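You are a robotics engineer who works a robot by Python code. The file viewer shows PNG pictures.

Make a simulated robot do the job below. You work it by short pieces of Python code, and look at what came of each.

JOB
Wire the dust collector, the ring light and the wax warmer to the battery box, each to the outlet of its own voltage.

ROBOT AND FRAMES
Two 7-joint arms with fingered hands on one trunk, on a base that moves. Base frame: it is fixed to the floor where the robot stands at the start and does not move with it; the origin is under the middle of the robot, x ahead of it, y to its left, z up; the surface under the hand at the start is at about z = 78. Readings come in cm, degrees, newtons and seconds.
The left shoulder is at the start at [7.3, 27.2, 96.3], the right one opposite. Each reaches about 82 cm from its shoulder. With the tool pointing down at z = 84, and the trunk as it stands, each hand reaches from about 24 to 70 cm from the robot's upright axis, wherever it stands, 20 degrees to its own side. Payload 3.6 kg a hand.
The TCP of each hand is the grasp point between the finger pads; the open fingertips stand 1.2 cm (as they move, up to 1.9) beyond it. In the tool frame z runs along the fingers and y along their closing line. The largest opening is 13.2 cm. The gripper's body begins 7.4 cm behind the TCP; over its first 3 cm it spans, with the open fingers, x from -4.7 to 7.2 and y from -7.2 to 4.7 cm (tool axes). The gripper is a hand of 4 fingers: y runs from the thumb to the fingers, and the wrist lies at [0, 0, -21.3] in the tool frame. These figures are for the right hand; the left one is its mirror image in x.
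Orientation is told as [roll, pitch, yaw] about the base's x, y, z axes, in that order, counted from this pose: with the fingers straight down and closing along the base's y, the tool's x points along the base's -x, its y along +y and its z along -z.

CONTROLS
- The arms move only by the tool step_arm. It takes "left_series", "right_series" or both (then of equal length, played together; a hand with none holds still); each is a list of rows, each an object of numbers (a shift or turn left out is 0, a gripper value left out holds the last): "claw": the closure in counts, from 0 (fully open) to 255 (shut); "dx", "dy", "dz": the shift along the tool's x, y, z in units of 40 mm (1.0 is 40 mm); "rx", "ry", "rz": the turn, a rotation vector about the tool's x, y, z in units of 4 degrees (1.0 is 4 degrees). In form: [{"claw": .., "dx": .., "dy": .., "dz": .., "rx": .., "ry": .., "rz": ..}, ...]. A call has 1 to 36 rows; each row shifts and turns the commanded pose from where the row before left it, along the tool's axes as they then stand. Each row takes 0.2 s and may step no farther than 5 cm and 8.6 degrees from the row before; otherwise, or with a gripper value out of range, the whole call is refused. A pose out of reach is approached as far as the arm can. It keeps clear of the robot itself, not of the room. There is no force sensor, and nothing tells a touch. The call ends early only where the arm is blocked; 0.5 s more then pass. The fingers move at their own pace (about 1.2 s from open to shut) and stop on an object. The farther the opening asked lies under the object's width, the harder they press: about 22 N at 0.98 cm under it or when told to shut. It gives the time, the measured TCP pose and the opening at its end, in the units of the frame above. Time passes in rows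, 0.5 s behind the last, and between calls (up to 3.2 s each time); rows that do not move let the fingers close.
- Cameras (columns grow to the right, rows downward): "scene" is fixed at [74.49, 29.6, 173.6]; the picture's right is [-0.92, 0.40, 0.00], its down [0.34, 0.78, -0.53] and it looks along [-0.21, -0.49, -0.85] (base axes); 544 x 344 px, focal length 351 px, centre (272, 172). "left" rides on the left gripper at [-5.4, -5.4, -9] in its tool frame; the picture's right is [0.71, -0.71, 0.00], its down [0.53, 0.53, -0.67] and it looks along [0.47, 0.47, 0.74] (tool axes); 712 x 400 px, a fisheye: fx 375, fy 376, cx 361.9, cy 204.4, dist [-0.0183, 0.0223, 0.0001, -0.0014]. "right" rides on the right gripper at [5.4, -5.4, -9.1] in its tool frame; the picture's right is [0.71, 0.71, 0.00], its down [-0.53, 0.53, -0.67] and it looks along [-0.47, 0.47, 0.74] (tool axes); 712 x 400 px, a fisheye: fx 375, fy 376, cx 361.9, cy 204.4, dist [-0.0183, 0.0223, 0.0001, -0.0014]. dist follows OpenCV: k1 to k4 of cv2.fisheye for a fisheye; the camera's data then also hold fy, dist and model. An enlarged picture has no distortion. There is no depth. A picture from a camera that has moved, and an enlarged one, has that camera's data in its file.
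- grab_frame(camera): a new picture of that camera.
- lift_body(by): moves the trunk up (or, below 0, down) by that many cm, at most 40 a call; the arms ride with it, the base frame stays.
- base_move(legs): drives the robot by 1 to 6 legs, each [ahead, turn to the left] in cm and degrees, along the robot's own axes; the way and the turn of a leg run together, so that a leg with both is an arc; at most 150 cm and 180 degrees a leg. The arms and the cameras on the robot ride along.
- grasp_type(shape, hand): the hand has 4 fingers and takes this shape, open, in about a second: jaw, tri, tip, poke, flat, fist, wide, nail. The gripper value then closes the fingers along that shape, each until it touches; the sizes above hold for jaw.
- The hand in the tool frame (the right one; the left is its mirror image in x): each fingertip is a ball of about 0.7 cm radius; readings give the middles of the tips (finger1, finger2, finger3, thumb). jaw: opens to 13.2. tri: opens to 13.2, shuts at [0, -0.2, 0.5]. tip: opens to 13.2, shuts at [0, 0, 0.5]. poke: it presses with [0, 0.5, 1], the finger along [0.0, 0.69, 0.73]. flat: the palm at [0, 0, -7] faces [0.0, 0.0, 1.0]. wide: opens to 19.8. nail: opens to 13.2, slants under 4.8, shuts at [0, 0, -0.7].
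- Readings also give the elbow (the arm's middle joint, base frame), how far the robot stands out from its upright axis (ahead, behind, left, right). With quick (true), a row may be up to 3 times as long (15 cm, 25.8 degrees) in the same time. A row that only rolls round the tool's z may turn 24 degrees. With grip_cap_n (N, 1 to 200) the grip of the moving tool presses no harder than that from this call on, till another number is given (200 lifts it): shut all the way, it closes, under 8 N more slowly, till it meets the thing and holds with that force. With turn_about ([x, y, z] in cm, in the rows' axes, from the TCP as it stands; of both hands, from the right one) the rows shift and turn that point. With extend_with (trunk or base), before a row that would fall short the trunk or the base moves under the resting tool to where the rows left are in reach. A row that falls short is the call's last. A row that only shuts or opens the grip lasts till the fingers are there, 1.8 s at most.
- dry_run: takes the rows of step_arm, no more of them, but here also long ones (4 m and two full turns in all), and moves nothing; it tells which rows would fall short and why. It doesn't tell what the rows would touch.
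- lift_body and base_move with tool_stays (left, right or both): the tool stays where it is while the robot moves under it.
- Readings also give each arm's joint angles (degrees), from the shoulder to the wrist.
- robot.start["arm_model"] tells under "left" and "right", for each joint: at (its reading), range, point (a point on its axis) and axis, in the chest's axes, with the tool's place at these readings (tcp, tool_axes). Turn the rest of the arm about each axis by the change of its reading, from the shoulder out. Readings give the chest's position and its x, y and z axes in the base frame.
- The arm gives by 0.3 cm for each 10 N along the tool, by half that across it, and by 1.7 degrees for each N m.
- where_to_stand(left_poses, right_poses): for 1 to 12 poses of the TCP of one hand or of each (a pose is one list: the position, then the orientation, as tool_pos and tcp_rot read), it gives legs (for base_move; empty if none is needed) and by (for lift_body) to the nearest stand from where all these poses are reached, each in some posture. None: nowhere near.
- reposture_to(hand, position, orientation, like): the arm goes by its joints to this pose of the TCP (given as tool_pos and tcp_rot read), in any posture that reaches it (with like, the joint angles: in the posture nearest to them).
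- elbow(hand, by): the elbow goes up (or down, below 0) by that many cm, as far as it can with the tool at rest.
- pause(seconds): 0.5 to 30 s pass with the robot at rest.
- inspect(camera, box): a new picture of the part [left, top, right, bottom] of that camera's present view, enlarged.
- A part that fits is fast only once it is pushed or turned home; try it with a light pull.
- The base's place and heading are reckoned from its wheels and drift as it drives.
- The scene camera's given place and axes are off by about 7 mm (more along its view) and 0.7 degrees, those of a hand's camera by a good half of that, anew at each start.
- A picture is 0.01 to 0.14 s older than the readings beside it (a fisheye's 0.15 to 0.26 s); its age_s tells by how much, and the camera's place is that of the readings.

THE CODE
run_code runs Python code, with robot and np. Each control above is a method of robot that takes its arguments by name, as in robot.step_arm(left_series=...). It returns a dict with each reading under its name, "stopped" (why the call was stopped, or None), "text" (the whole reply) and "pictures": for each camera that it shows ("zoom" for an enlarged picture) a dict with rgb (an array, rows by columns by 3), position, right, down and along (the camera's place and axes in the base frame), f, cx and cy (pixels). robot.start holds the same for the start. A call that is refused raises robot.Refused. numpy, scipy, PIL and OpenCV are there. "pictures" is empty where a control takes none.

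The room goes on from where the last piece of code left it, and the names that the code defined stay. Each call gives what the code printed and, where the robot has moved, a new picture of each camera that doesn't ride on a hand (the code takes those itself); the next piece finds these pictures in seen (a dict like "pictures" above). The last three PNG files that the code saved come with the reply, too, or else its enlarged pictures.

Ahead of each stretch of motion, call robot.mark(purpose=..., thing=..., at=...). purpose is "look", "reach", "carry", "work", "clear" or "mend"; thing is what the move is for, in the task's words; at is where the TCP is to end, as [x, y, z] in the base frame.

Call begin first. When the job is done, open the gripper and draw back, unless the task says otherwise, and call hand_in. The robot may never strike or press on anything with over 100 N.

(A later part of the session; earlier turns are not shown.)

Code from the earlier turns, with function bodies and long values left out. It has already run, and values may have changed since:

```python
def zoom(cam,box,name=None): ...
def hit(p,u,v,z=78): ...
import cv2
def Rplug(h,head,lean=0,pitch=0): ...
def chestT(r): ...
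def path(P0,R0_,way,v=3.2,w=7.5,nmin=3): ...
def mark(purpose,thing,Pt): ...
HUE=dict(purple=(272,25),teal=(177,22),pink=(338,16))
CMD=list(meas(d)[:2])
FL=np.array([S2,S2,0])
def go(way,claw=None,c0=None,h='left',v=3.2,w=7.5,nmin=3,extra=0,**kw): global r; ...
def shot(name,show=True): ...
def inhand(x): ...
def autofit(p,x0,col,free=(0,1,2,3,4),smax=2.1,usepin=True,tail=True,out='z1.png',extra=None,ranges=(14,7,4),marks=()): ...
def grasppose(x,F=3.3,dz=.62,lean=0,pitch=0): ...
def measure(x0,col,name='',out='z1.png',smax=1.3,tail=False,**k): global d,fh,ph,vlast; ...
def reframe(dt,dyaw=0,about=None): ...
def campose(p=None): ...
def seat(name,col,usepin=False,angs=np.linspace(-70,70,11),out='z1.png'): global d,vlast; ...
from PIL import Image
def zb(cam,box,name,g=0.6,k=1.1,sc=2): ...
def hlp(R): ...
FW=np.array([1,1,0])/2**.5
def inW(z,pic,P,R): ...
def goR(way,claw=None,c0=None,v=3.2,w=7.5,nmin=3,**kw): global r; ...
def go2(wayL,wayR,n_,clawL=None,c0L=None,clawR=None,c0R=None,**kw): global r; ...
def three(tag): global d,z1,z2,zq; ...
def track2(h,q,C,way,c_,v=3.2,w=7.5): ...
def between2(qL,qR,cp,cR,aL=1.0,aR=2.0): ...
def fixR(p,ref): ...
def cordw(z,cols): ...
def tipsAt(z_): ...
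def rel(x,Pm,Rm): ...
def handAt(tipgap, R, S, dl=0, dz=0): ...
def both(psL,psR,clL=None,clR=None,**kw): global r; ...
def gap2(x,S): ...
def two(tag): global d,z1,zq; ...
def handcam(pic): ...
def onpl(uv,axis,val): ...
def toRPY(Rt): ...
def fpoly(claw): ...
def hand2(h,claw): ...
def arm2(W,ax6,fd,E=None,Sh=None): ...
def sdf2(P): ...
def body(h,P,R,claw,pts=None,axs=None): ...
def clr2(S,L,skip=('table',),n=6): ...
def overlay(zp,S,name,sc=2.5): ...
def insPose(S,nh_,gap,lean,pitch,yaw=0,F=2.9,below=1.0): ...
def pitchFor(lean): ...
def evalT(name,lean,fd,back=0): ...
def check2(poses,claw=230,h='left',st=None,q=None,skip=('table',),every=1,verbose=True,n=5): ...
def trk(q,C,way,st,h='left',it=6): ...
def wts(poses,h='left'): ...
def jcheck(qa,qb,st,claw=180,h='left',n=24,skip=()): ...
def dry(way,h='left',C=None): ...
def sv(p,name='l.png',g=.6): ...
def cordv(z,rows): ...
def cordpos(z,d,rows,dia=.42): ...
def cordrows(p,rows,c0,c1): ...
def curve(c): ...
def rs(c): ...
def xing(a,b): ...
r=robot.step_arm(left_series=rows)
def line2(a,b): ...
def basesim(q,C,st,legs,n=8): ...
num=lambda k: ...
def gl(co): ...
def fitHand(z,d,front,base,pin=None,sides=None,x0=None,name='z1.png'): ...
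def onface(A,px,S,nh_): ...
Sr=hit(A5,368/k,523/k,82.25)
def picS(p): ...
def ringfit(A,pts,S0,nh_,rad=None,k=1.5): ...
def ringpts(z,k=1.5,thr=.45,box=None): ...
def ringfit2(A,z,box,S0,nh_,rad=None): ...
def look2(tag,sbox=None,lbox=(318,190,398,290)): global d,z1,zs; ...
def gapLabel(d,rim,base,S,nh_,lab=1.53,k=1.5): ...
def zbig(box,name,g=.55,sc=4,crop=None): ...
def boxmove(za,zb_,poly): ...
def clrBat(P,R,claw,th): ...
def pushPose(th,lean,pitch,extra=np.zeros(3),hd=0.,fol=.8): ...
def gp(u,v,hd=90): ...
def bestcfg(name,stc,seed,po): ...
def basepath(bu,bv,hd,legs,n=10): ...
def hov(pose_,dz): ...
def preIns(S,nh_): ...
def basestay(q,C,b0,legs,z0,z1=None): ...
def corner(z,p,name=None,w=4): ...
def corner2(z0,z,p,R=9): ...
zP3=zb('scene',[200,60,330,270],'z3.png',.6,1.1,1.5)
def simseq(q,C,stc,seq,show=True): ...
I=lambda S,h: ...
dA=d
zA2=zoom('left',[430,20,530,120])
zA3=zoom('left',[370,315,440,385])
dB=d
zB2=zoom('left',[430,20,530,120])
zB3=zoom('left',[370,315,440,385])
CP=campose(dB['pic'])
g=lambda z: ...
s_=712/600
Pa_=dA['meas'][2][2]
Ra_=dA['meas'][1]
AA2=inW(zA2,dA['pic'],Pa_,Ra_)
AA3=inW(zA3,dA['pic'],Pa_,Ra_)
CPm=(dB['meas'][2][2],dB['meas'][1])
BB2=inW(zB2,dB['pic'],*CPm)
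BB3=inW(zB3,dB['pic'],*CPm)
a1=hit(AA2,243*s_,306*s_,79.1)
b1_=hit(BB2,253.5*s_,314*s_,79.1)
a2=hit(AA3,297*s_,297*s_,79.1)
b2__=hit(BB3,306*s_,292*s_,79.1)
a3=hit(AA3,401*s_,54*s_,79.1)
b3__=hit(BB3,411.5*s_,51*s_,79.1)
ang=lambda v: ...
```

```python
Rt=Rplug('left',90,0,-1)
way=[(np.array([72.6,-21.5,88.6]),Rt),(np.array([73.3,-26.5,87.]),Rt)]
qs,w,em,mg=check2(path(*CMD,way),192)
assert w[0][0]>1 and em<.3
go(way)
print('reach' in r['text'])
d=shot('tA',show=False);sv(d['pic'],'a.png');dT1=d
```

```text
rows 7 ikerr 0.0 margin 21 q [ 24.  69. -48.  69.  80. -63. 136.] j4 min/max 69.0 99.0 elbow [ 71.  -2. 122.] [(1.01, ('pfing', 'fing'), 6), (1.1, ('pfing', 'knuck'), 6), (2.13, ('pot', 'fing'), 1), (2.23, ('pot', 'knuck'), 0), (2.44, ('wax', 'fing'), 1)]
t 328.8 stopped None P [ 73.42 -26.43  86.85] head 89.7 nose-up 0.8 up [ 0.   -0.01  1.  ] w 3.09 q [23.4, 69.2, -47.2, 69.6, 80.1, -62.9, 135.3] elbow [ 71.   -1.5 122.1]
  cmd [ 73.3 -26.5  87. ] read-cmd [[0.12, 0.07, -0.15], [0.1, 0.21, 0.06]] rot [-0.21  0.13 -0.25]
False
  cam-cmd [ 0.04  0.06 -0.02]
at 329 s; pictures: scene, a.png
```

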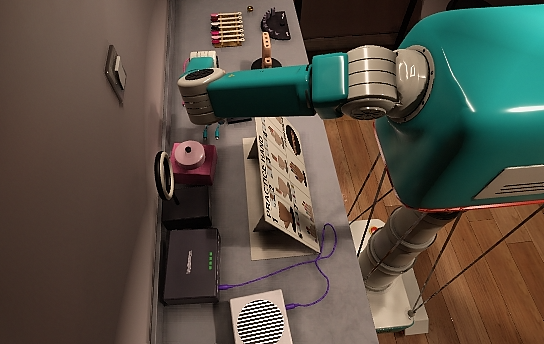

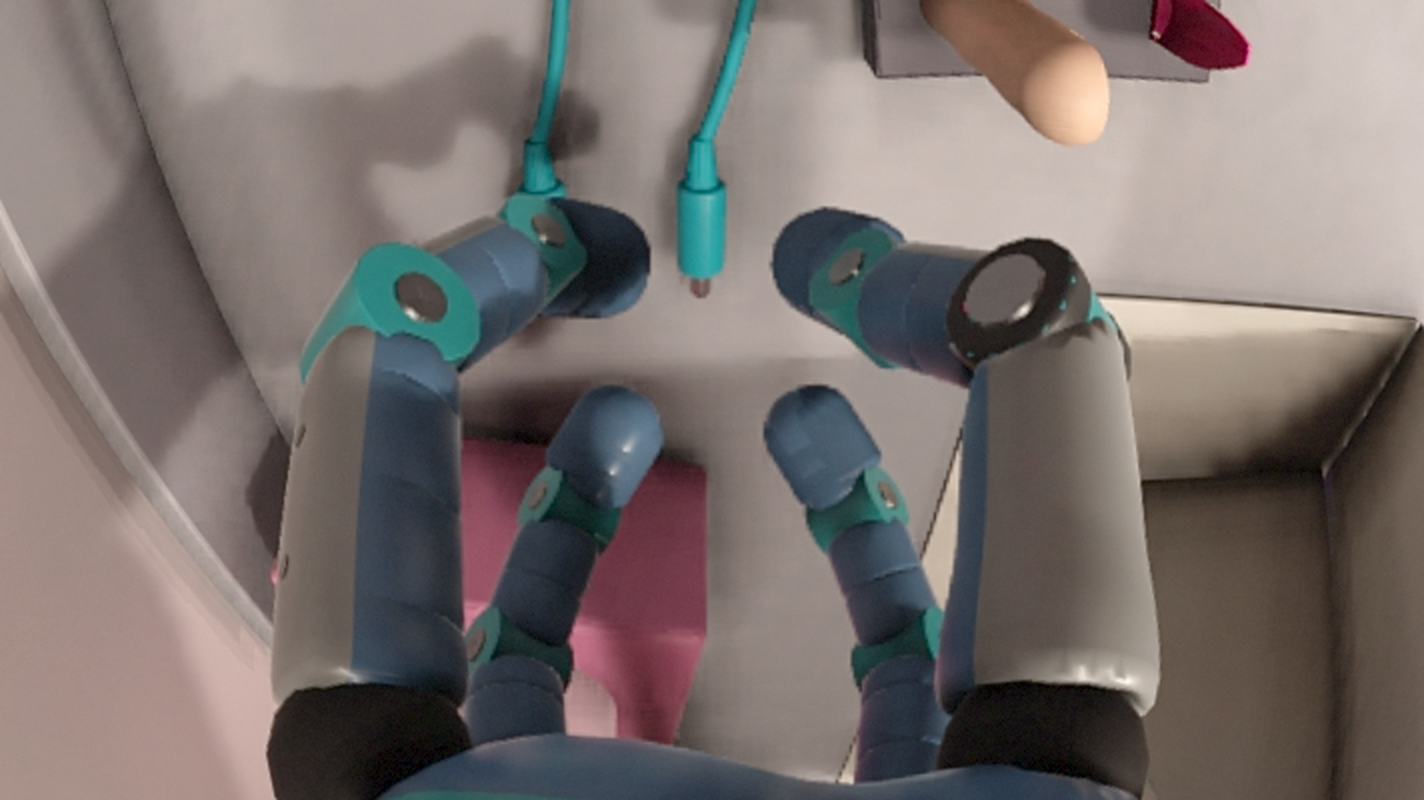

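```python
v_=d['v']
for nm,p,h_ in [('front',(702,277),79.9),('tray corner bottom',(877,77),78.9),('tray corner top',(878,77),80.1),('pf top',(1067,88),87.5),('pf top',(1067,88),86),('pf base',(957,0),80.1)]:
    print(nm,hit(v_,p[0]/2,p[1]/2,h_).round(2))
zt=zb('left',[400,0,580,110],'z2.png',.6,1.1,1.5);AT=inW(zt,d['pic'],*d['cmd'])
```

```text
front [ 73.6  -23.67  79.9 ]
tray corner bottom [ 69.49 -28.71  78.9 ]
tray corner top [ 69.73 -29.08  80.1 ]
pf top [ 68.99 -31.49  87.5 ]
pf top [ 68.22 -31.04  86.  ]
pf base [ 68.17 -30.99  80.1 ]
at 329 s; pictures: z2.png
```

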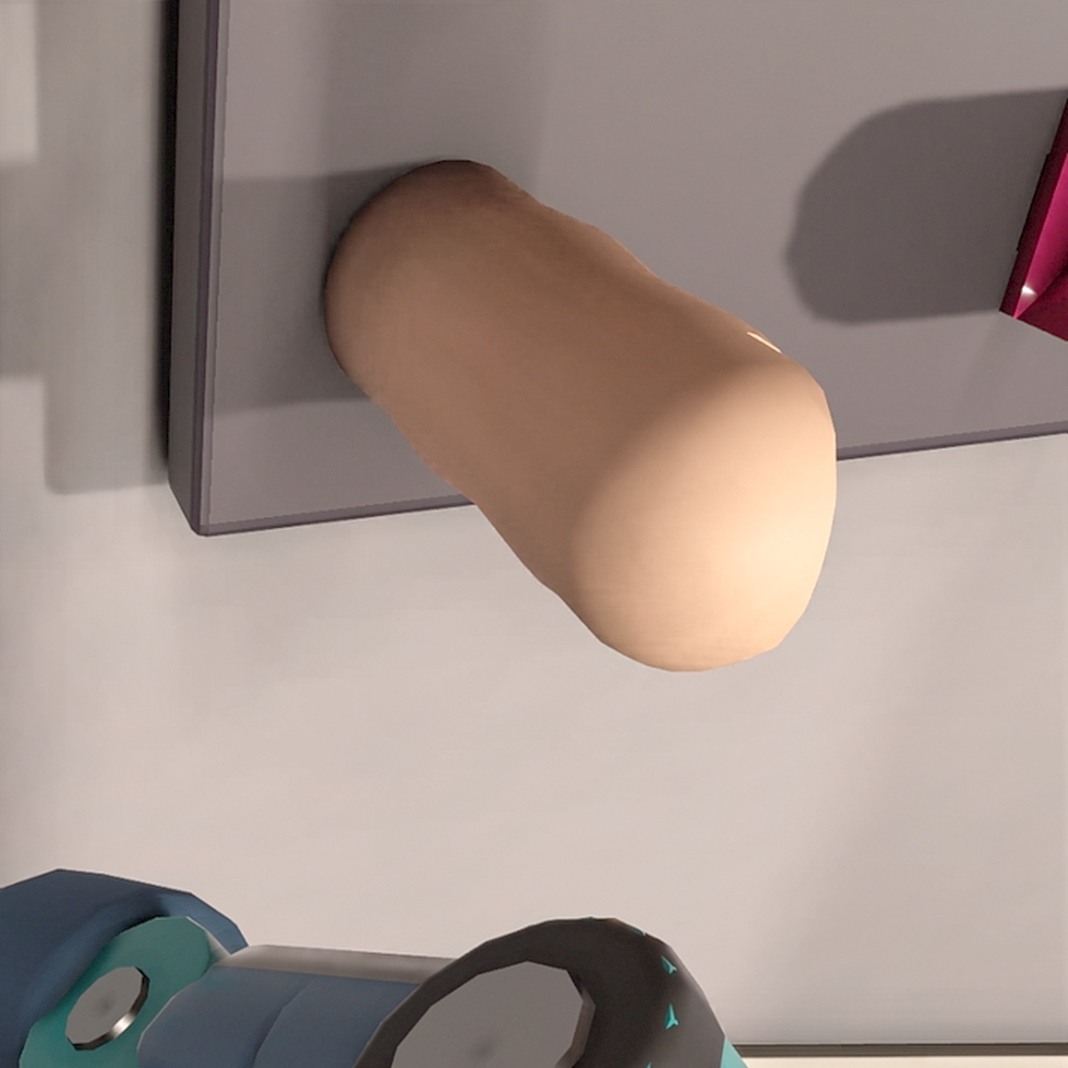

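```python
print(HUE)
x=measure(np.array([73.55,-23.7,79.5,90,0]),'teal','tA1',smax=2.1,tail=True)
xA=x.copy()
for nm,p,hs in [('corner bottom',(169,482),[78.9]),('corner top',(203,533),[79.7,80.1,80.4]),('pf base left',(327,293),[80.1]),('pf base top',(460,160),[80.1]),('pf base c',(440,285),[80.1]),('pf top c',(700,510),[85.5,86,86.5]),('pf top left',(570,560),[85.5,86])]:
    print(nm,[hit(AT,p[0]/1.5,p[1]/1.5,h_).round(2).tolist() for h_ in hs])
xx=x.copy();xx[2]=79.5;xx[4]=0
for lean in (0,-4,-8):
  for claw in (192,200):
    G=grasppose(xx,F=3.05,dz=.5,pitch=-1,lean=lean);S_,L_=body('left',*G,claw)
    c=np.array([68.15,-31.0]);zc=np.clip(S_[:,2],80,85.8);dd=np.linalg.norm(S_[:,:3]-np.c_[np.tile(c,(len(S_),1)),zc],axis=1)-S_[:,3]-.85
    i=dd.argmin()
    # tray as a box
    b=np.maximum(np.c_[S_[:,0]-69.6,S_[:,1]+28.8,S_[:,2]-80.1],0);db=np.linalg.norm(b,axis=1)-S_[:,3]
    print(lean,claw,G[0].round(2),'finger',dd.min().round(2),S_[i].round(2),L_[i],'tray',db.min().round(2),S_[db.argmin()].round(2))
```

```text
{'purple': (272, 25), 'teal': (177, 22), 'pink': (338, 16)}
  cam-cmd [ 0.04  0.06 -0.02]
fit [ 73.61 -23.92  79.78  88.79  -0.64] n 55 med 0.04 inl 0.96
in hand: F 2.46 left -0.31 below TCP 7.26  yaw -1.2 nose-up -1.6
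corner bottom [[69.81, -29.14, 78.9]]
corner top [[69.6, -28.93, 79.7], [69.69, -29.06, 80.1], [69.75, -29.15, 80.4]]
pf base left [[68.96, -30.92, 80.1]]
pf base top [[68.1, -31.82, 80.1]]
pf base c [[68.04, -30.98, 80.1]]
pf top c [[68.0, -30.88, 85.5], [68.25, -31.03, 86.0], [68.51, -31.18, 86.5]]
pf top left [[68.68, -30.6, 85.5], [68.9, -30.76, 86.0]]
0 192 [ 73.55 -26.97  79.98] finger 0.58 [ 69.33 -30.11  83.26   0.05] knuck tray 0.91 [ 70.44 -29.12  80.57   0.05]
0 200 [ 73.55 -26.97  79.98] finger 0.71 [ 69.42 -30.01  83.23   0.05] knuck tray 1.01 [ 70.56 -29.    80.56   0.05]
-4 192 [ 73.58 -26.97  79.98] finger 0.8 [ 69.6  -30.11  83.54   0.05] knuck tray 1.09 [ 70.52 -29.12  80.78   0.05]
-4 200 [ 73.58 -26.97  79.98] finger 0.93 [ 69.69 -30.02  83.5    0.05] knuck tray 1.18 [ 70.64 -29.01  80.76   0.05]
-8 192 [ 73.61 -26.97  79.97] finger 1.05 [ 69.89 -30.12  83.8    0.05] knuck tray 1.29 [ 70.61 -29.12  80.98   0.05]
-8 200 [ 73.61 -26.97  79.97] finger 1.17 [ 69.98 -30.03  83.76   0.05] knuck tray 1.37 [ 70.73 -29.01  80.96   0.05]
at 329 s; pictures: z1.png
```

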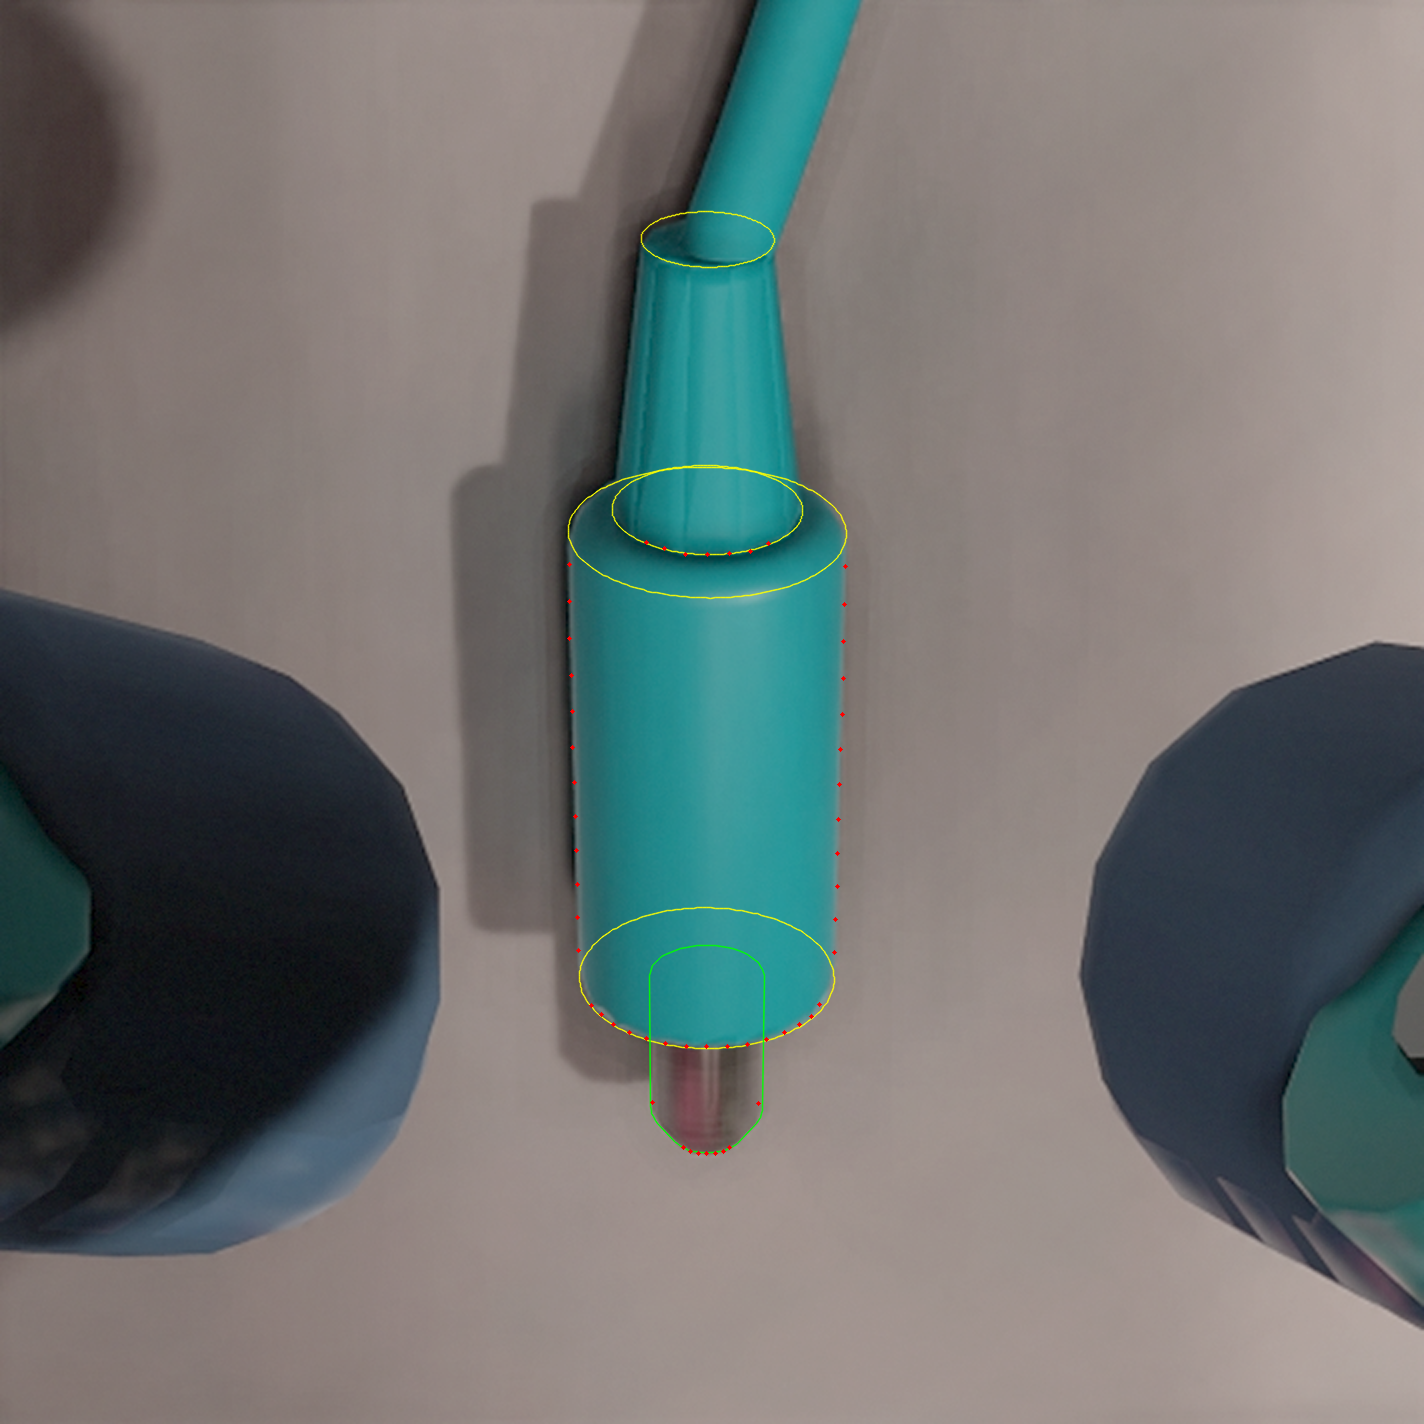

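```python
xx=np.array([73.61,-23.85,79.5,88.8,0])
G=grasppose(xx,F=3.05,dz=.5,pitch=-1,lean=-2)
way=[(G[0]+[0.05,0.15,5.],G[1]),(G[0]+[0,0,.9],G[1])]
qs,w,em,mg=check2(path(*CMD,way,v=1.6),195)
go(way,claw=195,c0=192,v=1.6)
x=measure(xx,'teal','tA2',smax=1.3)
sv(d['pic'],'a.png');print(r['left_fingertips'])
```

```text
rows 6 ikerr 0.01 margin 38 q [ 26.  58. -48.  51.  81. -59. 123.] j4 min/max 51.0 67.0 elbow [ 68.  -4. 118.] [(0.52, ('pfing', 'knuck'), 5), (0.73, ('pfing', 'fing'), 5), (1.2, ('tray', 'fing'), 5), (1.39, ('pfing', 'palm'), 5), (1.41, ('tray', 'knuck'), 5)]
t 330.4 stopped None P [ 73.58 -26.85  80.63] head 88.9 nose-up 1.1 up [ 0.03 -0.02  1.  ] w 3.11 q [25.5, 58.3, -47.6, 51.4, 80.8, -59.7, 123.6] elbow [ 67.7  -4.1 117.6]
  cmd [ 73.56 -26.91  80.88] read-cmd [[0.02, 0.05, -0.25], [0.1, 0.06, 0.12]] rot [ 0.02 -0.1   0.16]
  cam-cmd [ 0.03 -0.01  0.03]
fit [ 73.59 -23.95  79.4   88.6    0.07] n 48 med 0.1 inl 0.92
in hand: F 2.93 left -0.02 below TCP 1.53  yaw -0.2 nose-up -0.9
[[-2.1, -0.05, 0.47], [0.02, 2.23, 0.45], [2.23, -0.03, 0.61], [-0.01, -2.25, 0.62]]
at 330 s; pictures: scene, z1.png, a.png
```

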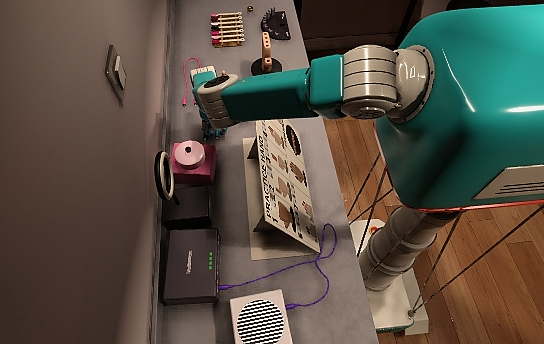

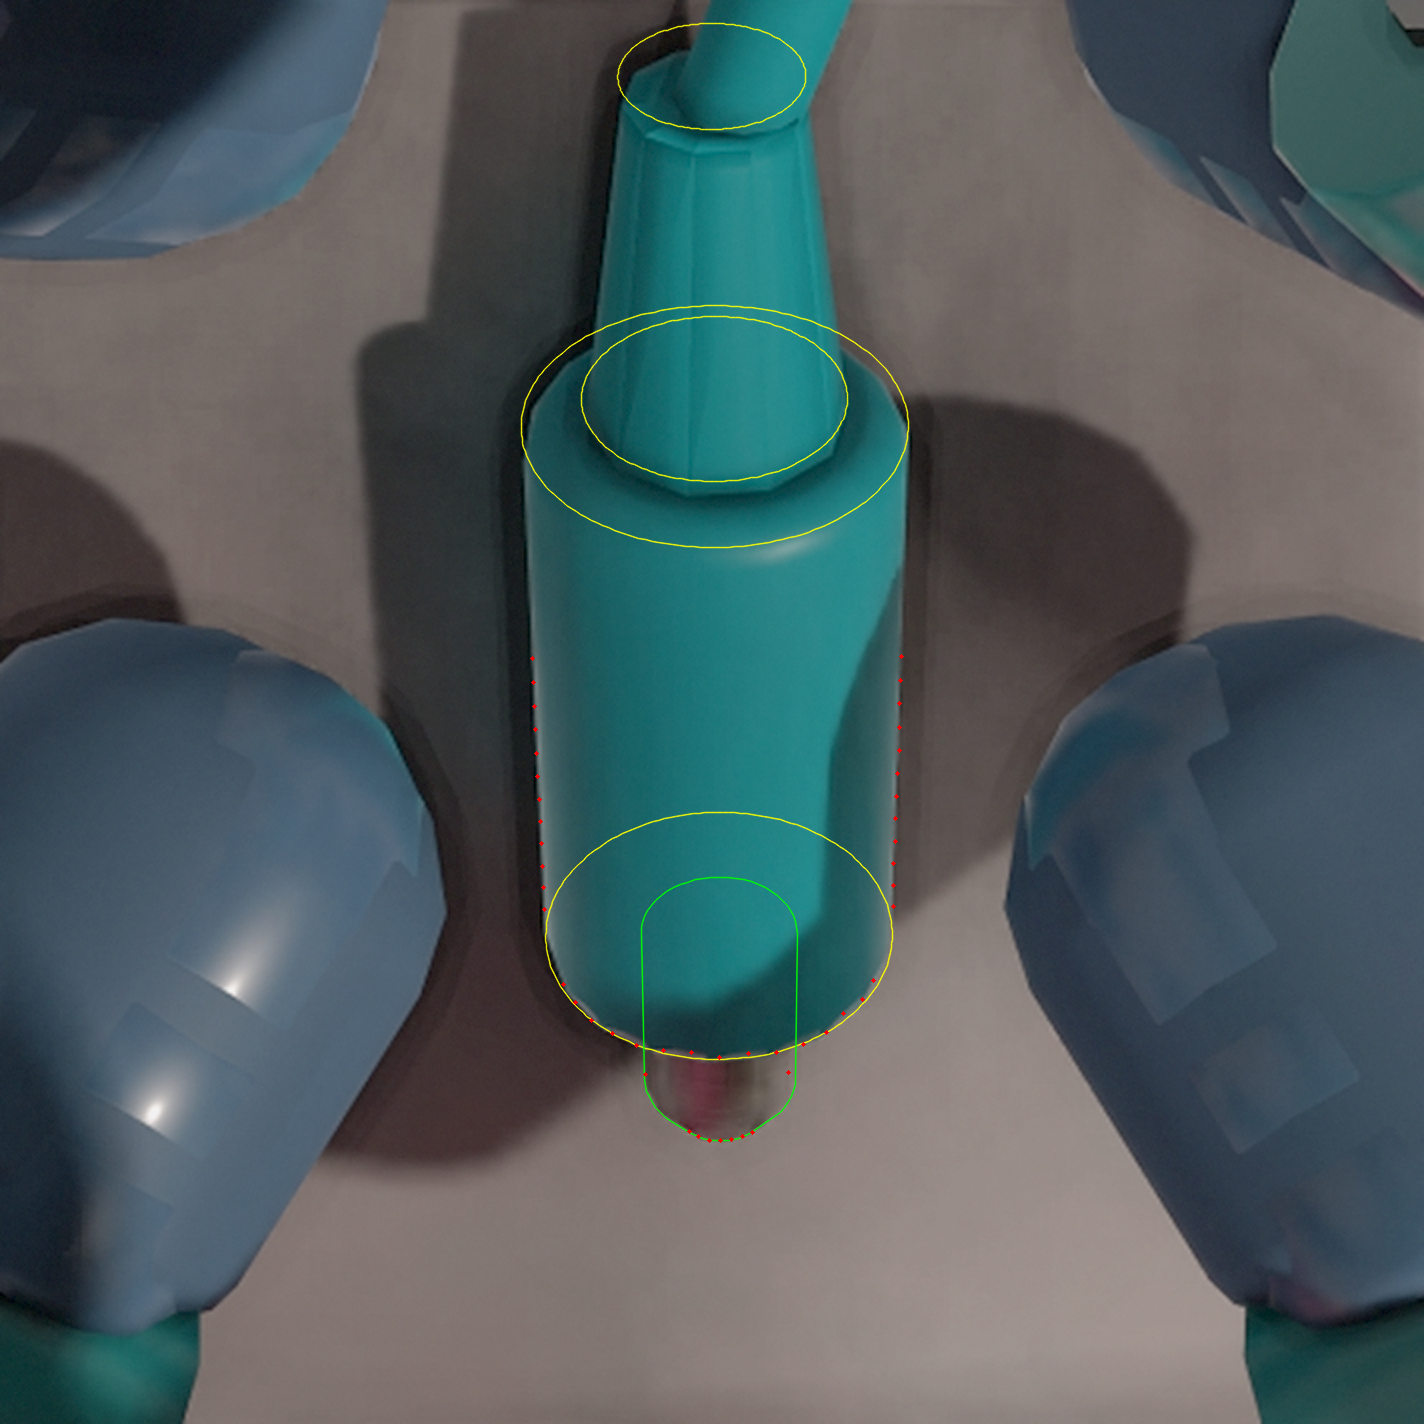

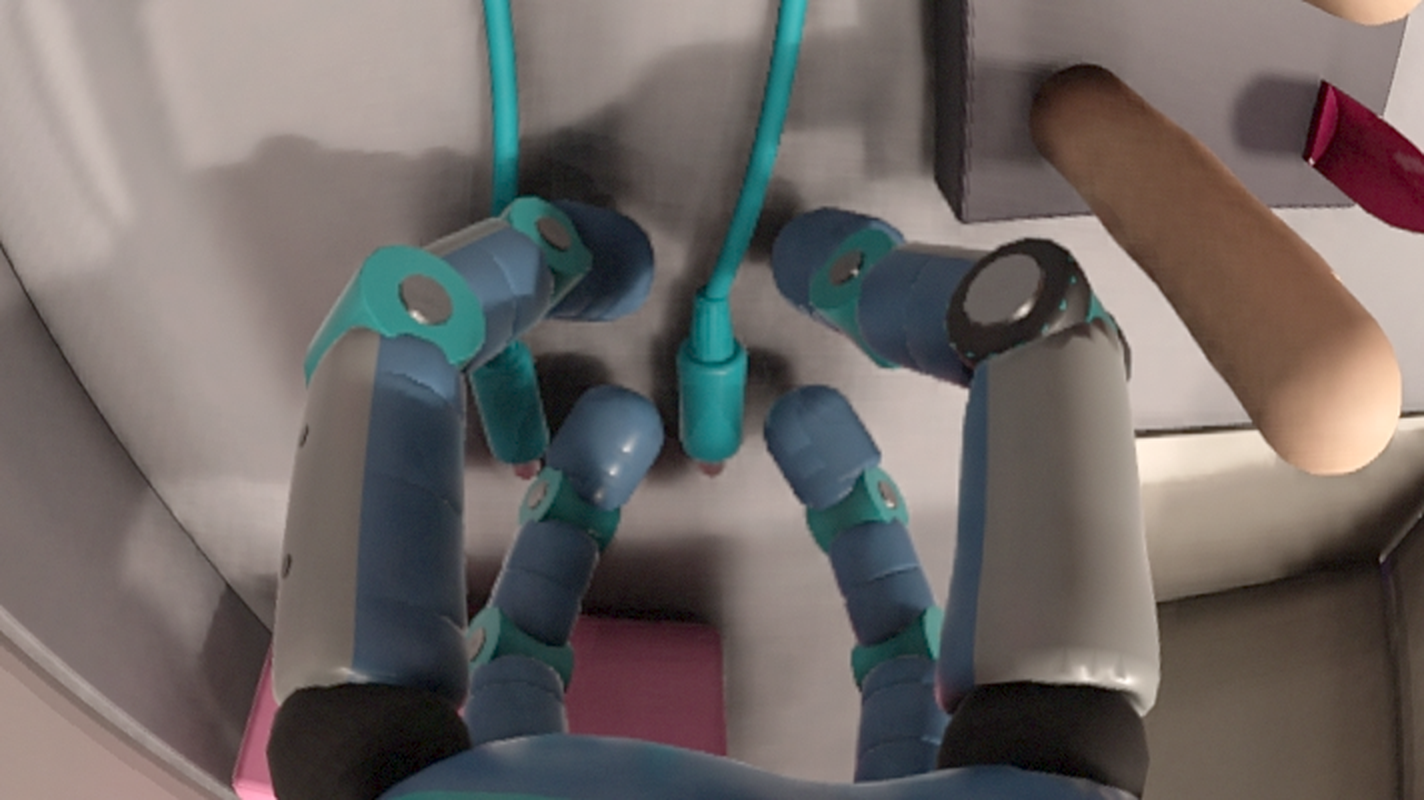

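```python
x2=autofit(vlast,x,'teal',smax=2.1,tail=True,ranges=(18,10,6,4),out=None);inhand(x2)
# triangulate front centre from both views
c1=dT1['v']['position'];c2=d['v']['position'];r1=xA[:3]-c1;r2=x2[:3]-c2
t=np.linalg.lstsq(np.c_[r1,-r2],c2-c1,rcond=None)[0];print(c1+r1*t[0],c2+r2*t[1])
print('B',[hit(d['v'],a/2,b/2,79.5).round(2) for a,b in[(520,445),(497,345)]], hit(dT1['v'],541/2,185/2,79.5),hit(dT1['v'],539/2,143/2,79.5))
G=grasppose(np.r_[x2[:2],79.5,x2[3],0],F=3.05,dz=.5,pitch=-1,lean=-2);S_,L_=body('left',*G,192)
pb=np.c_[np.full(len(S_),77.5),np.clip(S_[:,1],-26.3,-23.9),np.full(len(S_),79.5)]
print((np.linalg.norm(S_[:,:3]-pb,axis=1)-S_[:,3]-.6).min(),G[0])
```

```text
fit [ 73.59 -23.91  79.37  88.56  -0.7 ] n 55 med 0.35 inl 0.91
in hand: F 2.97 left -0.02 below TCP 1.56  yaw -0.3 nose-up -1.7
[ 73.64 -23.25  78.73] [ 73.59 -23.26  78.73]
B [array([ 77.39, -24.16,  79.5 ]), array([ 77.29, -26.65,  79.5 ])] [ 77.47 -26.19  79.5 ] [ 77.38 -27.31  79.5 ]
0.6759071968952747 [ 73.53 -26.97  79.98]
at 330 s; pictures: none, as the robot has not moved
```

```python
go([(np.array([73.53,-27.0,79.98]),Rplug('left',88.6,-2,-1))],v=.4)
x=measure(x2,'teal','tA3',smax=2.1,tail=True)
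print(r['left_fingertips'])
```

```text
t 331.8 stopped None P [ 73.65 -26.99  80.03] head 88.6 nose-up 0.9 up [ 0.03 -0.02  1.  ] w 3.14 q [25.9, 56.8, -47.7, 48.9, 80.5, -59.1, 122.0] elbow [ 66.9  -4.2 117.2]
  cmd [ 73.53 -27.    79.98] read-cmd [[0.12, 0.01, 0.05], [0.03, -0.02, 0.38]] rot [-0.07 -0.35 -0.01]
  cam-cmd [ 0.11 -0.04  0.16]
fit [ 73.51 -23.89  79.32  88.68  -0.58] n 55 med 0.46 inl 0.87
in hand: F 3.09 left 0.08 below TCP 0.72  yaw 0.1 nose-up -1.6
[[-2.11, 0.04, 0.46], [0.02, 2.23, 0.45], [2.23, -0.03, 0.61], [-0.05, -2.23, 0.45]]
at 332 s; pictures: scene, z1.png
```

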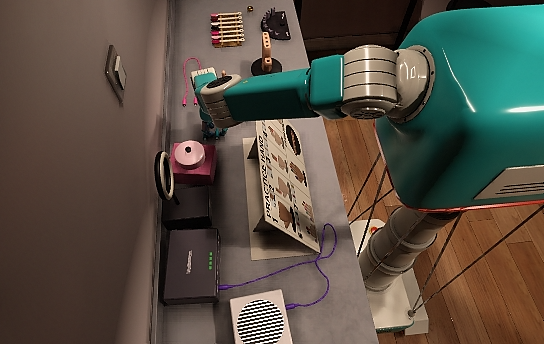

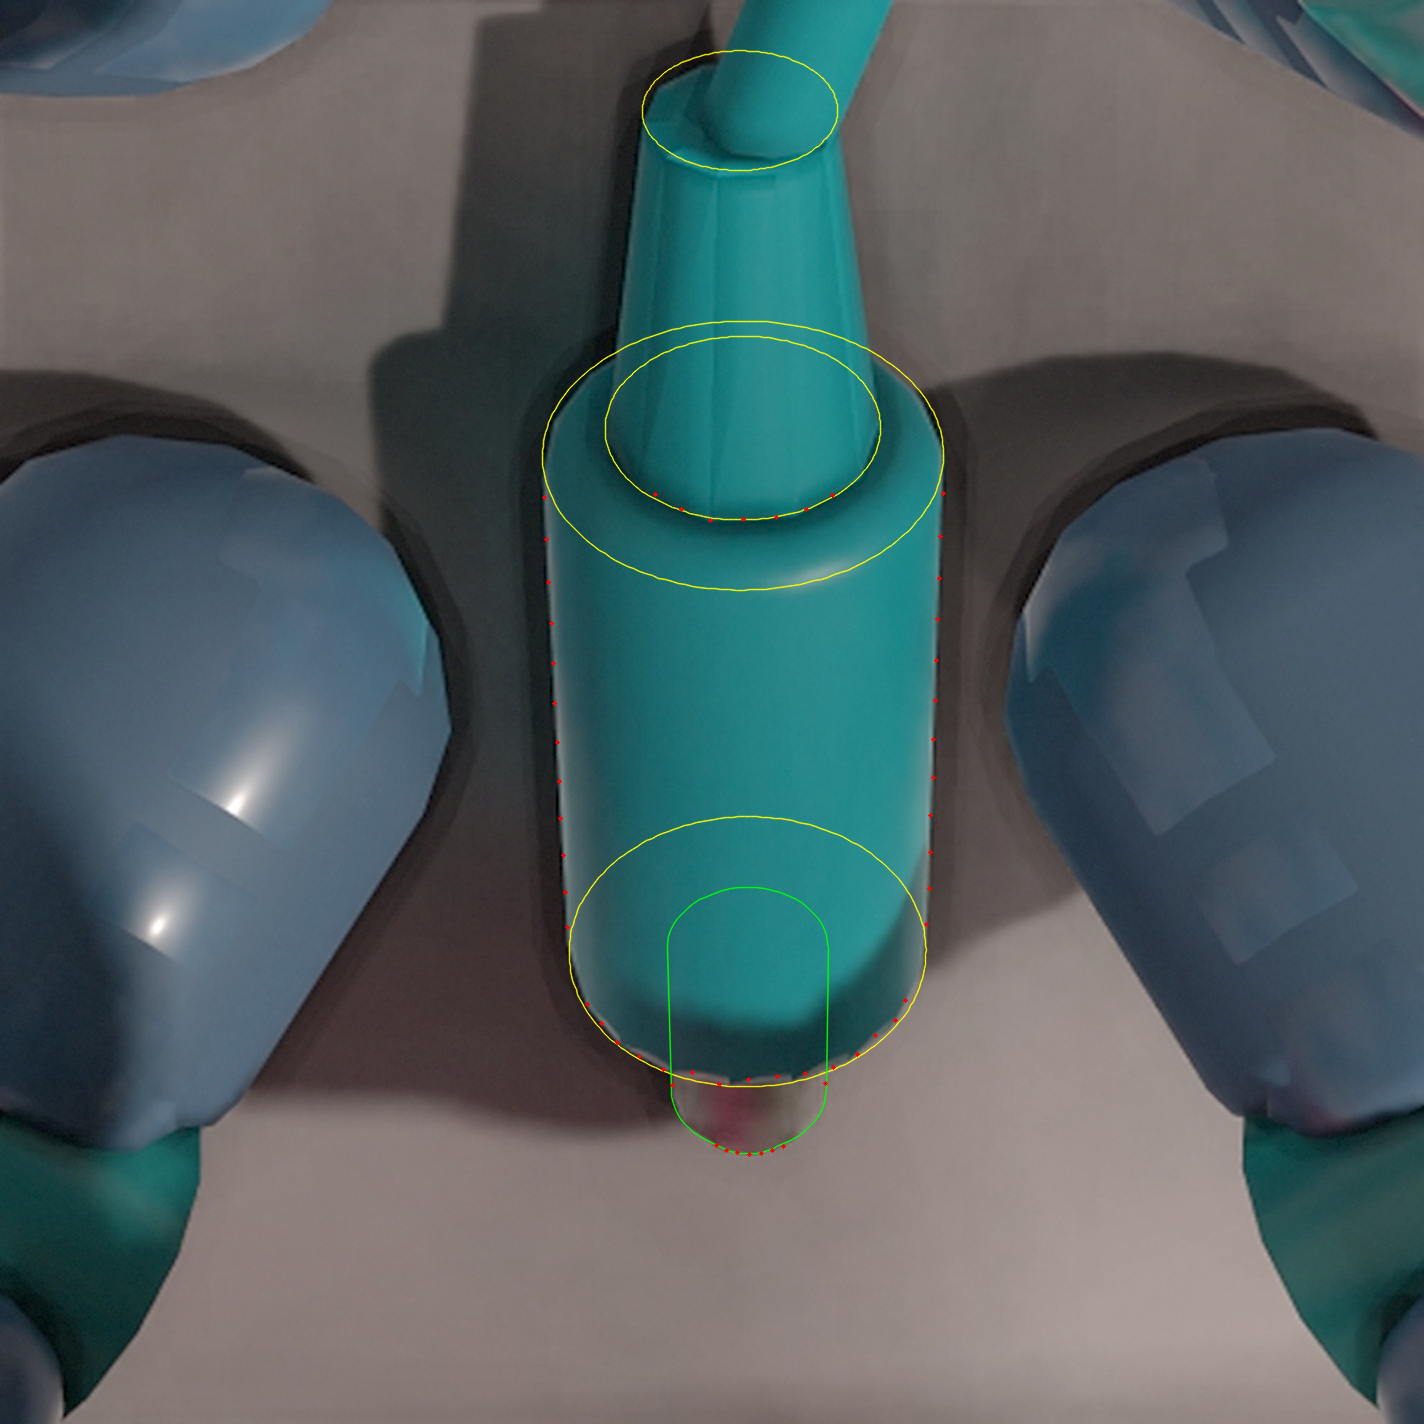

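```python
Pg=CMD[0].copy();Rg=CMD[1].copy()
go([(Pg+[-.03,0,0],Rg)],claw=205,c0=200,nmin=1)
go([(Pg+[-.03,0,0],Rg)],claw=232,c0=232,nmin=3,grip_cap_n=7)
print(r['left_fingertips'])
mark('carry','teal cord (first plug) to the ring light',np.array([70.5,3.56,83.2]))
go([(Pg+[0.1,0.5,2.5],Rg)],v=.8)
x=measure(np.r_[x[:3]+[0.1,0.5,2.2],x[3:]],'teal','tA4',smax=1.3)
print(r['left_fingertips']);sv(d['pic'],'a.png')
```

```text
t 333.3 stopped None P [ 73.53 -27.04  80.12] head 88.5 nose-up 1.0 up [ 0.03 -0.02  1.  ] w 2.49 q [25.9, 56.8, -47.7, 48.9, 80.6, -59.2, 121.9] elbow [ 66.9  -4.2 117.2]
  cmd [ 73.5  -27.    79.98] read-cmd [[0.03, -0.04, 0.14], [0.02, 0.03, 0.38]] rot [ 0.   -0.2  -0.07]
t 334.4 stopped None P [ 73.68 -26.95  80.17] head 88.5 nose-up 1.2 up [ 0.03 -0.02  1.  ] w 1.32 q [26.0, 56.8, -47.7, 48.8, 80.6, -59.3, 121.9] elbow [ 66.9  -4.2 117.2]
  cmd [ 73.5  -27.    79.98] read-cmd [[0.18, 0.05, 0.19], [0.08, -0.01, 0.43]] rot [ 0.12 -0.32 -0.05]
[[-1.21, 0.01, 0.5], [0.0, 1.46, 0.47], [1.48, 0.04, 0.57], [0.06, -1.19, 0.51]]
t 336.9 stopped None P [ 73.69 -26.36  82.31] head 88.4 nose-up 1.1 up [ 0.03 -0.02  1.  ] w 1.32 q [24.0, 61.5, -46.8, 57.0, 80.6, -60.9, 125.9] elbow [ 68.7  -2.8 118.9]
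  cmd [ 73.63 -26.5   82.48] read-cmd [[0.06, 0.14, -0.17], [0.16, 0.19, 0.07]] rot [ 0.14 -0.15 -0.11]
  cam-cmd [ 0.    0.   -0.11]
fit [ 73.63 -23.56  81.65  88.77   1.77] n 36 med 0.5 inl 0.75
in hand: F 2.92 left 0.04 below TCP 0.88  yaw 0.2 nose-up 0.8
[[-1.34, -0.04, 0.44], [0.0, 1.43, 0.52], [1.47, -0.02, 0.6], [0.0, -1.36, 0.58]]
at 337 s; pictures: scene, z1.png, a.png
```

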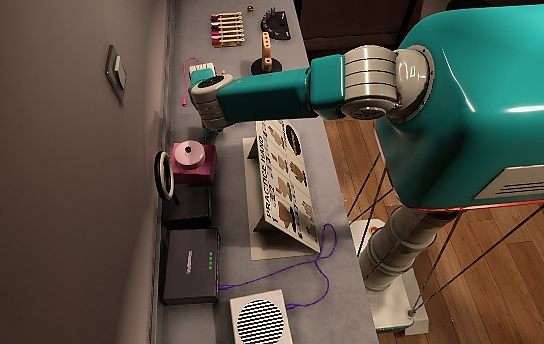

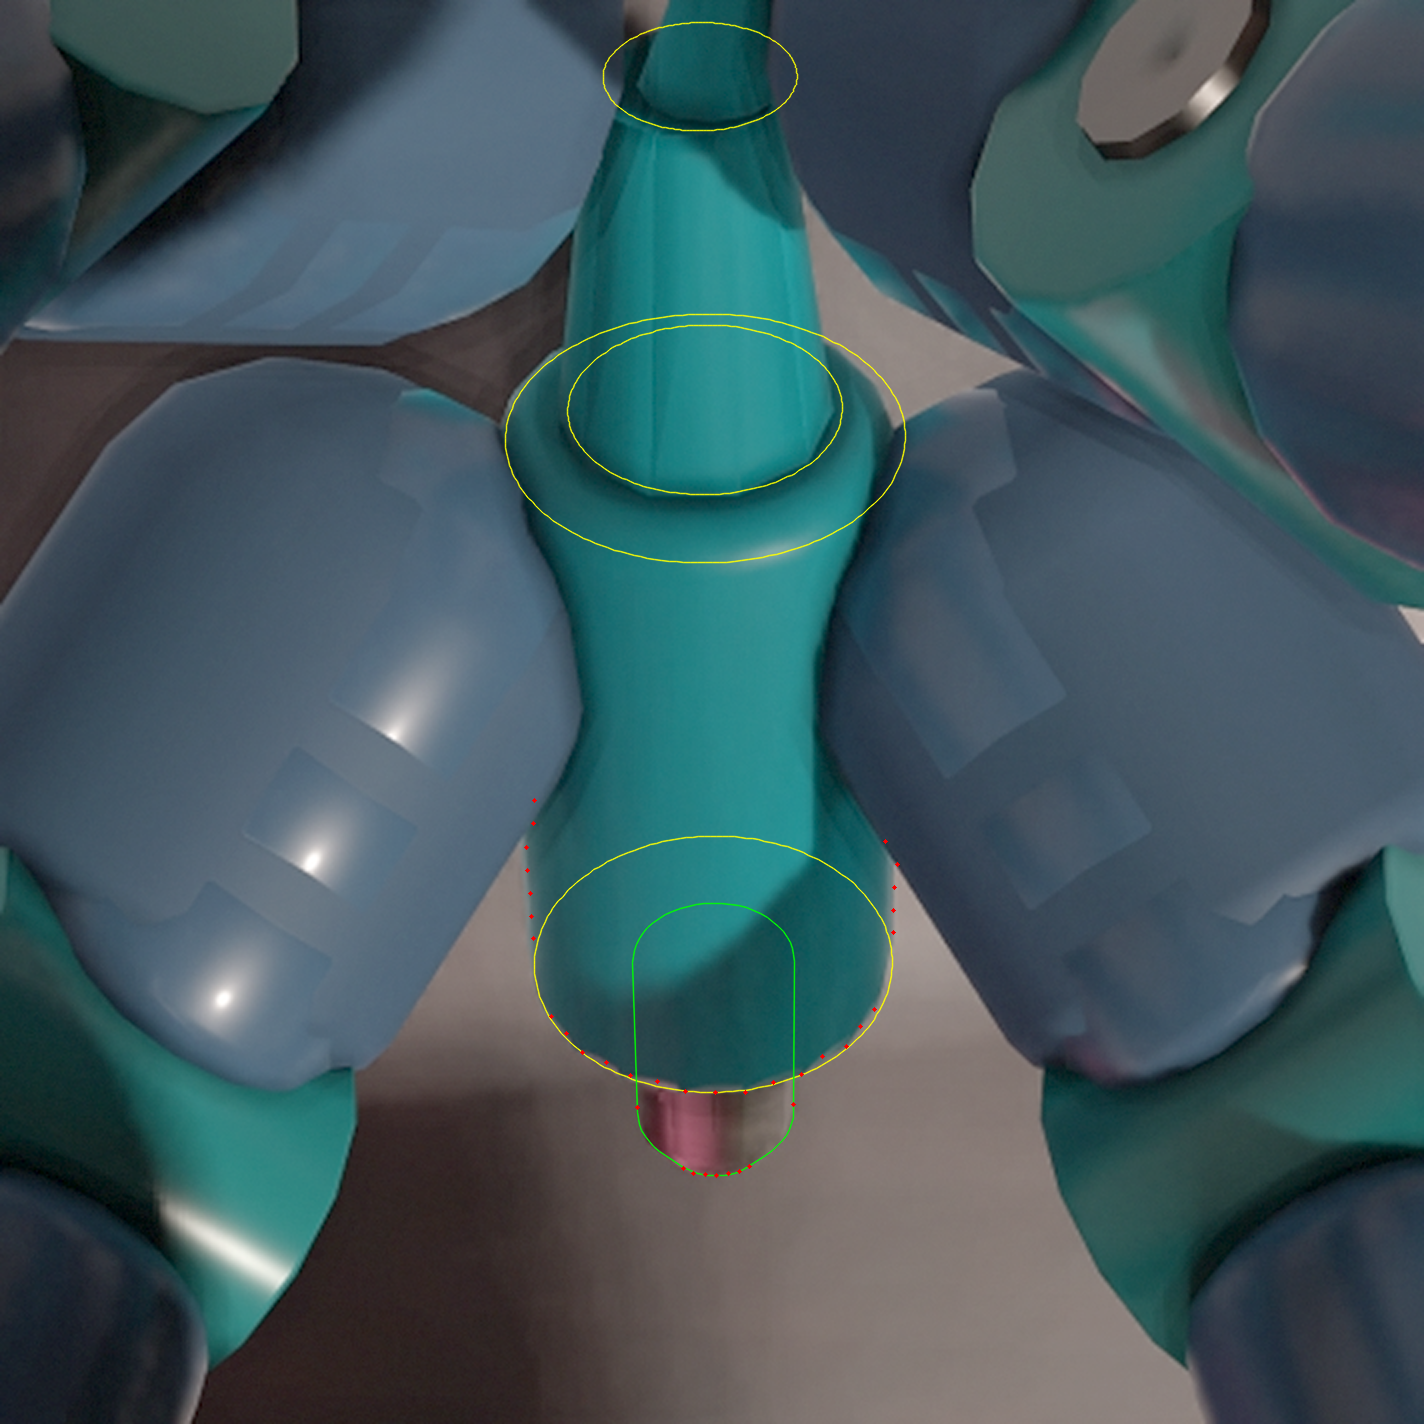

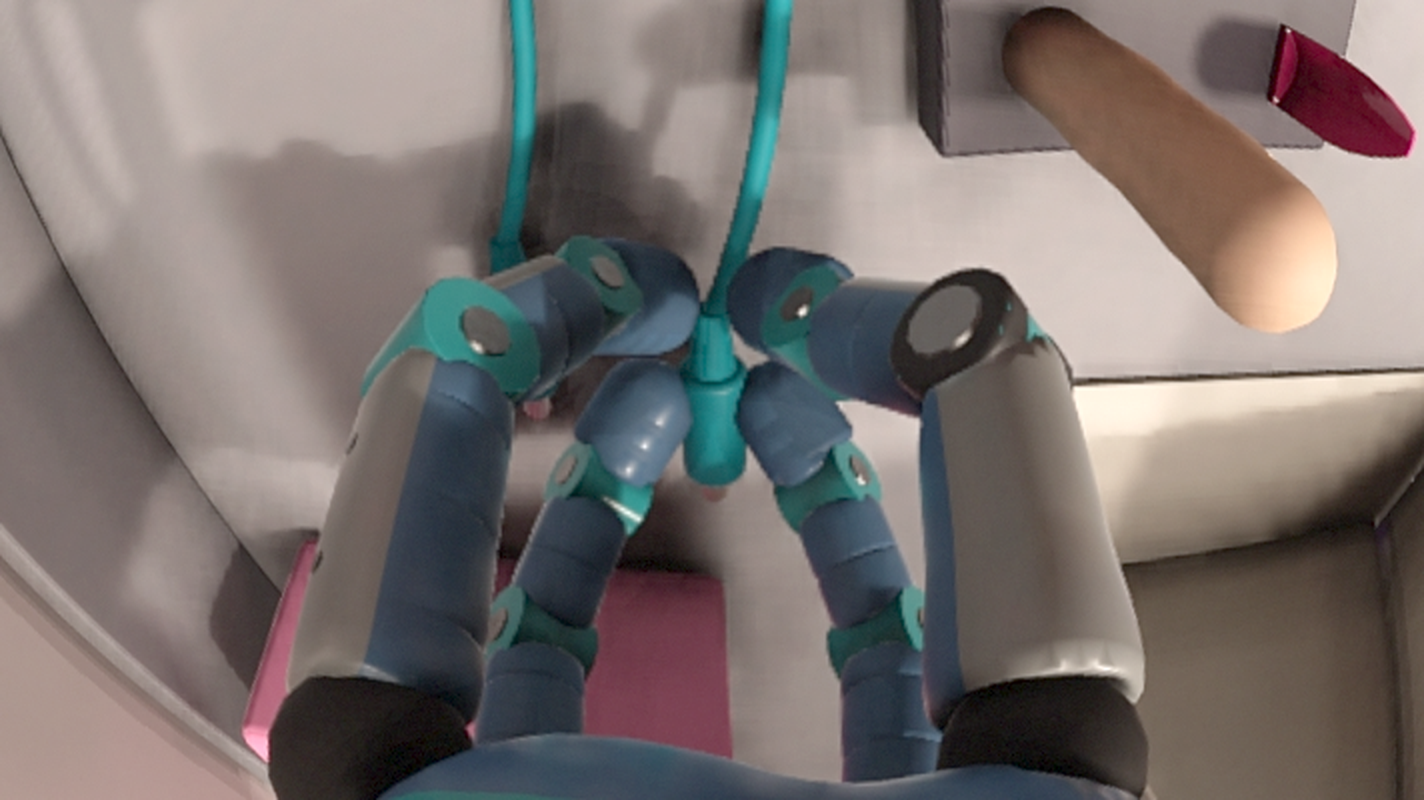

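```python
ph=FW*3.0+np.array([0,0,.88]);fh=FW.copy();print(FW,FL)
nh=0;S=Sr.copy();Ri=Rplug('left',0,0,-4)
Ppre=handAt(1.5,Ri,S,0,.2)
way=[(np.array([73.0,-22.5,85.6]),Rplug('left',86,-1,-1)),(np.array([70.0,-13.5,87.3]),Rplug('left',58,0,0)),(np.array([69.4,-1.5,86.3]),Rplug('left',15,0,-2)),(Ppre+[-.3,-.2,1.0],Rplug('left',1,0,-4)),(Ppre,Ri)]
ps=path(*CMD,way,v=2.4,w=6)
qs,w,em,mg=check2(ps,232,n=8);print(Ppre,qs[:,5].max(),qs[:,6].max())
# plug tip clearance
tips=np.array([P+R@(ph+.885*fh) for P,R in ps]);print({k_:round(float(v_.min()),1) for k_,v_ in sdf2(tips).items() if v_.min()<4})
```

```text
[0.71 0.71 0.  ] [0.71 0.71 0.  ]
rows 19 ikerr 0.01 margin 29 q [-18.  92. -56. 111.  36. -28.  97.] j4 min/max 60.0 115.0 elbow [ 74.  12. 131.] [(1.03, ('wax', 'fing'), 5), (1.79, ('pfing', 'fing'), 0), (1.85, ('pot', 'fing'), 7), (1.87, ('pot', 'knuck'), 7), (1.93, ('wax', 'knuck'), 4), (1.95, ('pfing', 'knuck'), 0), (2.05, ('ringb', 'knuck'), 18), (2.31, ('ringb', 'fing'), 18)]
[69.99  3.56 83.06] -27.8305156243122 133.5107065538694
{'table': 3.4, 'ringb': 1.5, 'wax': 0.8}
at 337 s; pictures: none, as the robot has not moved
```

```python
way=[(np.array([72.2,-23.0,86.0]),Rplug('left',86,-1,-1)),(np.array([69.0,-14.0,87.8]),Rplug('left',58,0,0)),(np.array([69.0,-1.5,86.5]),Rplug('left',15,0,-2)),(Ppre+[-.3,-.2,1.0],Rplug('left',1,0,-4)),(Ppre,Ri)]
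ps=path(*CMD,way,v=2.4,w=6)
qs,w,em,mg=check2(ps,232,n=6)
tips=np.array([P+R@(ph+.885*fh) for P,R in ps]);print({k_:round(float(v_.min()),1) for k_,v_ in sdf2(tips).items() if v_.min()<4})
assert w[0][0]>1.5 and em<.3
go(way,v=2.4,w=6)
print('reach' in r['text'])
look2('ringpre',[190,150,280,240]);sv(d['pic'],'a.png')
```

```text
rows 19 ikerr 0.01 margin 29 q [-17.  92. -57. 111.  36. -28.  97.] j4 min/max 61.0 115.0 elbow [ 74.  12. 131.] [(1.61, ('pfing', 'fing'), 0), (1.76, ('pfing', 'knuck'), 0), (2.05, ('ringb', 'knuck'), 18), (2.31, ('ringb', 'fing'), 18), (2.35, ('wax', 'fing'), 5), (2.38, ('poster', 'cam'), 14)]
{'table': 3.5, 'ringb': 1.5, 'wax': 1.9}
t 341.2 stopped None P [70.04  3.63 82.65] head -0.1 nose-up 4.0 up [-0.07  0.    1.  ] w 1.28 q [-16.9, 92.0, -58.1, 111.2, 35.0, -26.9, 98.0] elbow [ 74.2  11.6 131.4]
  cmd [69.99  3.56 83.06] read-cmd [[0.04, 0.07, -0.41], [0.0, 0.11, -0.08]] rot [-0.27 -0.   -0.13]
False
  cam-cmd [ 0.03  0.05 -0.17]
[[-1.34, -0.04, 0.44], [0.02, 1.26, 0.5], [1.33, -0.05, 0.48], [0.0, -1.36, 0.58]]
at 341 s; pictures: scene, z1.png, z3.png, a.png
```

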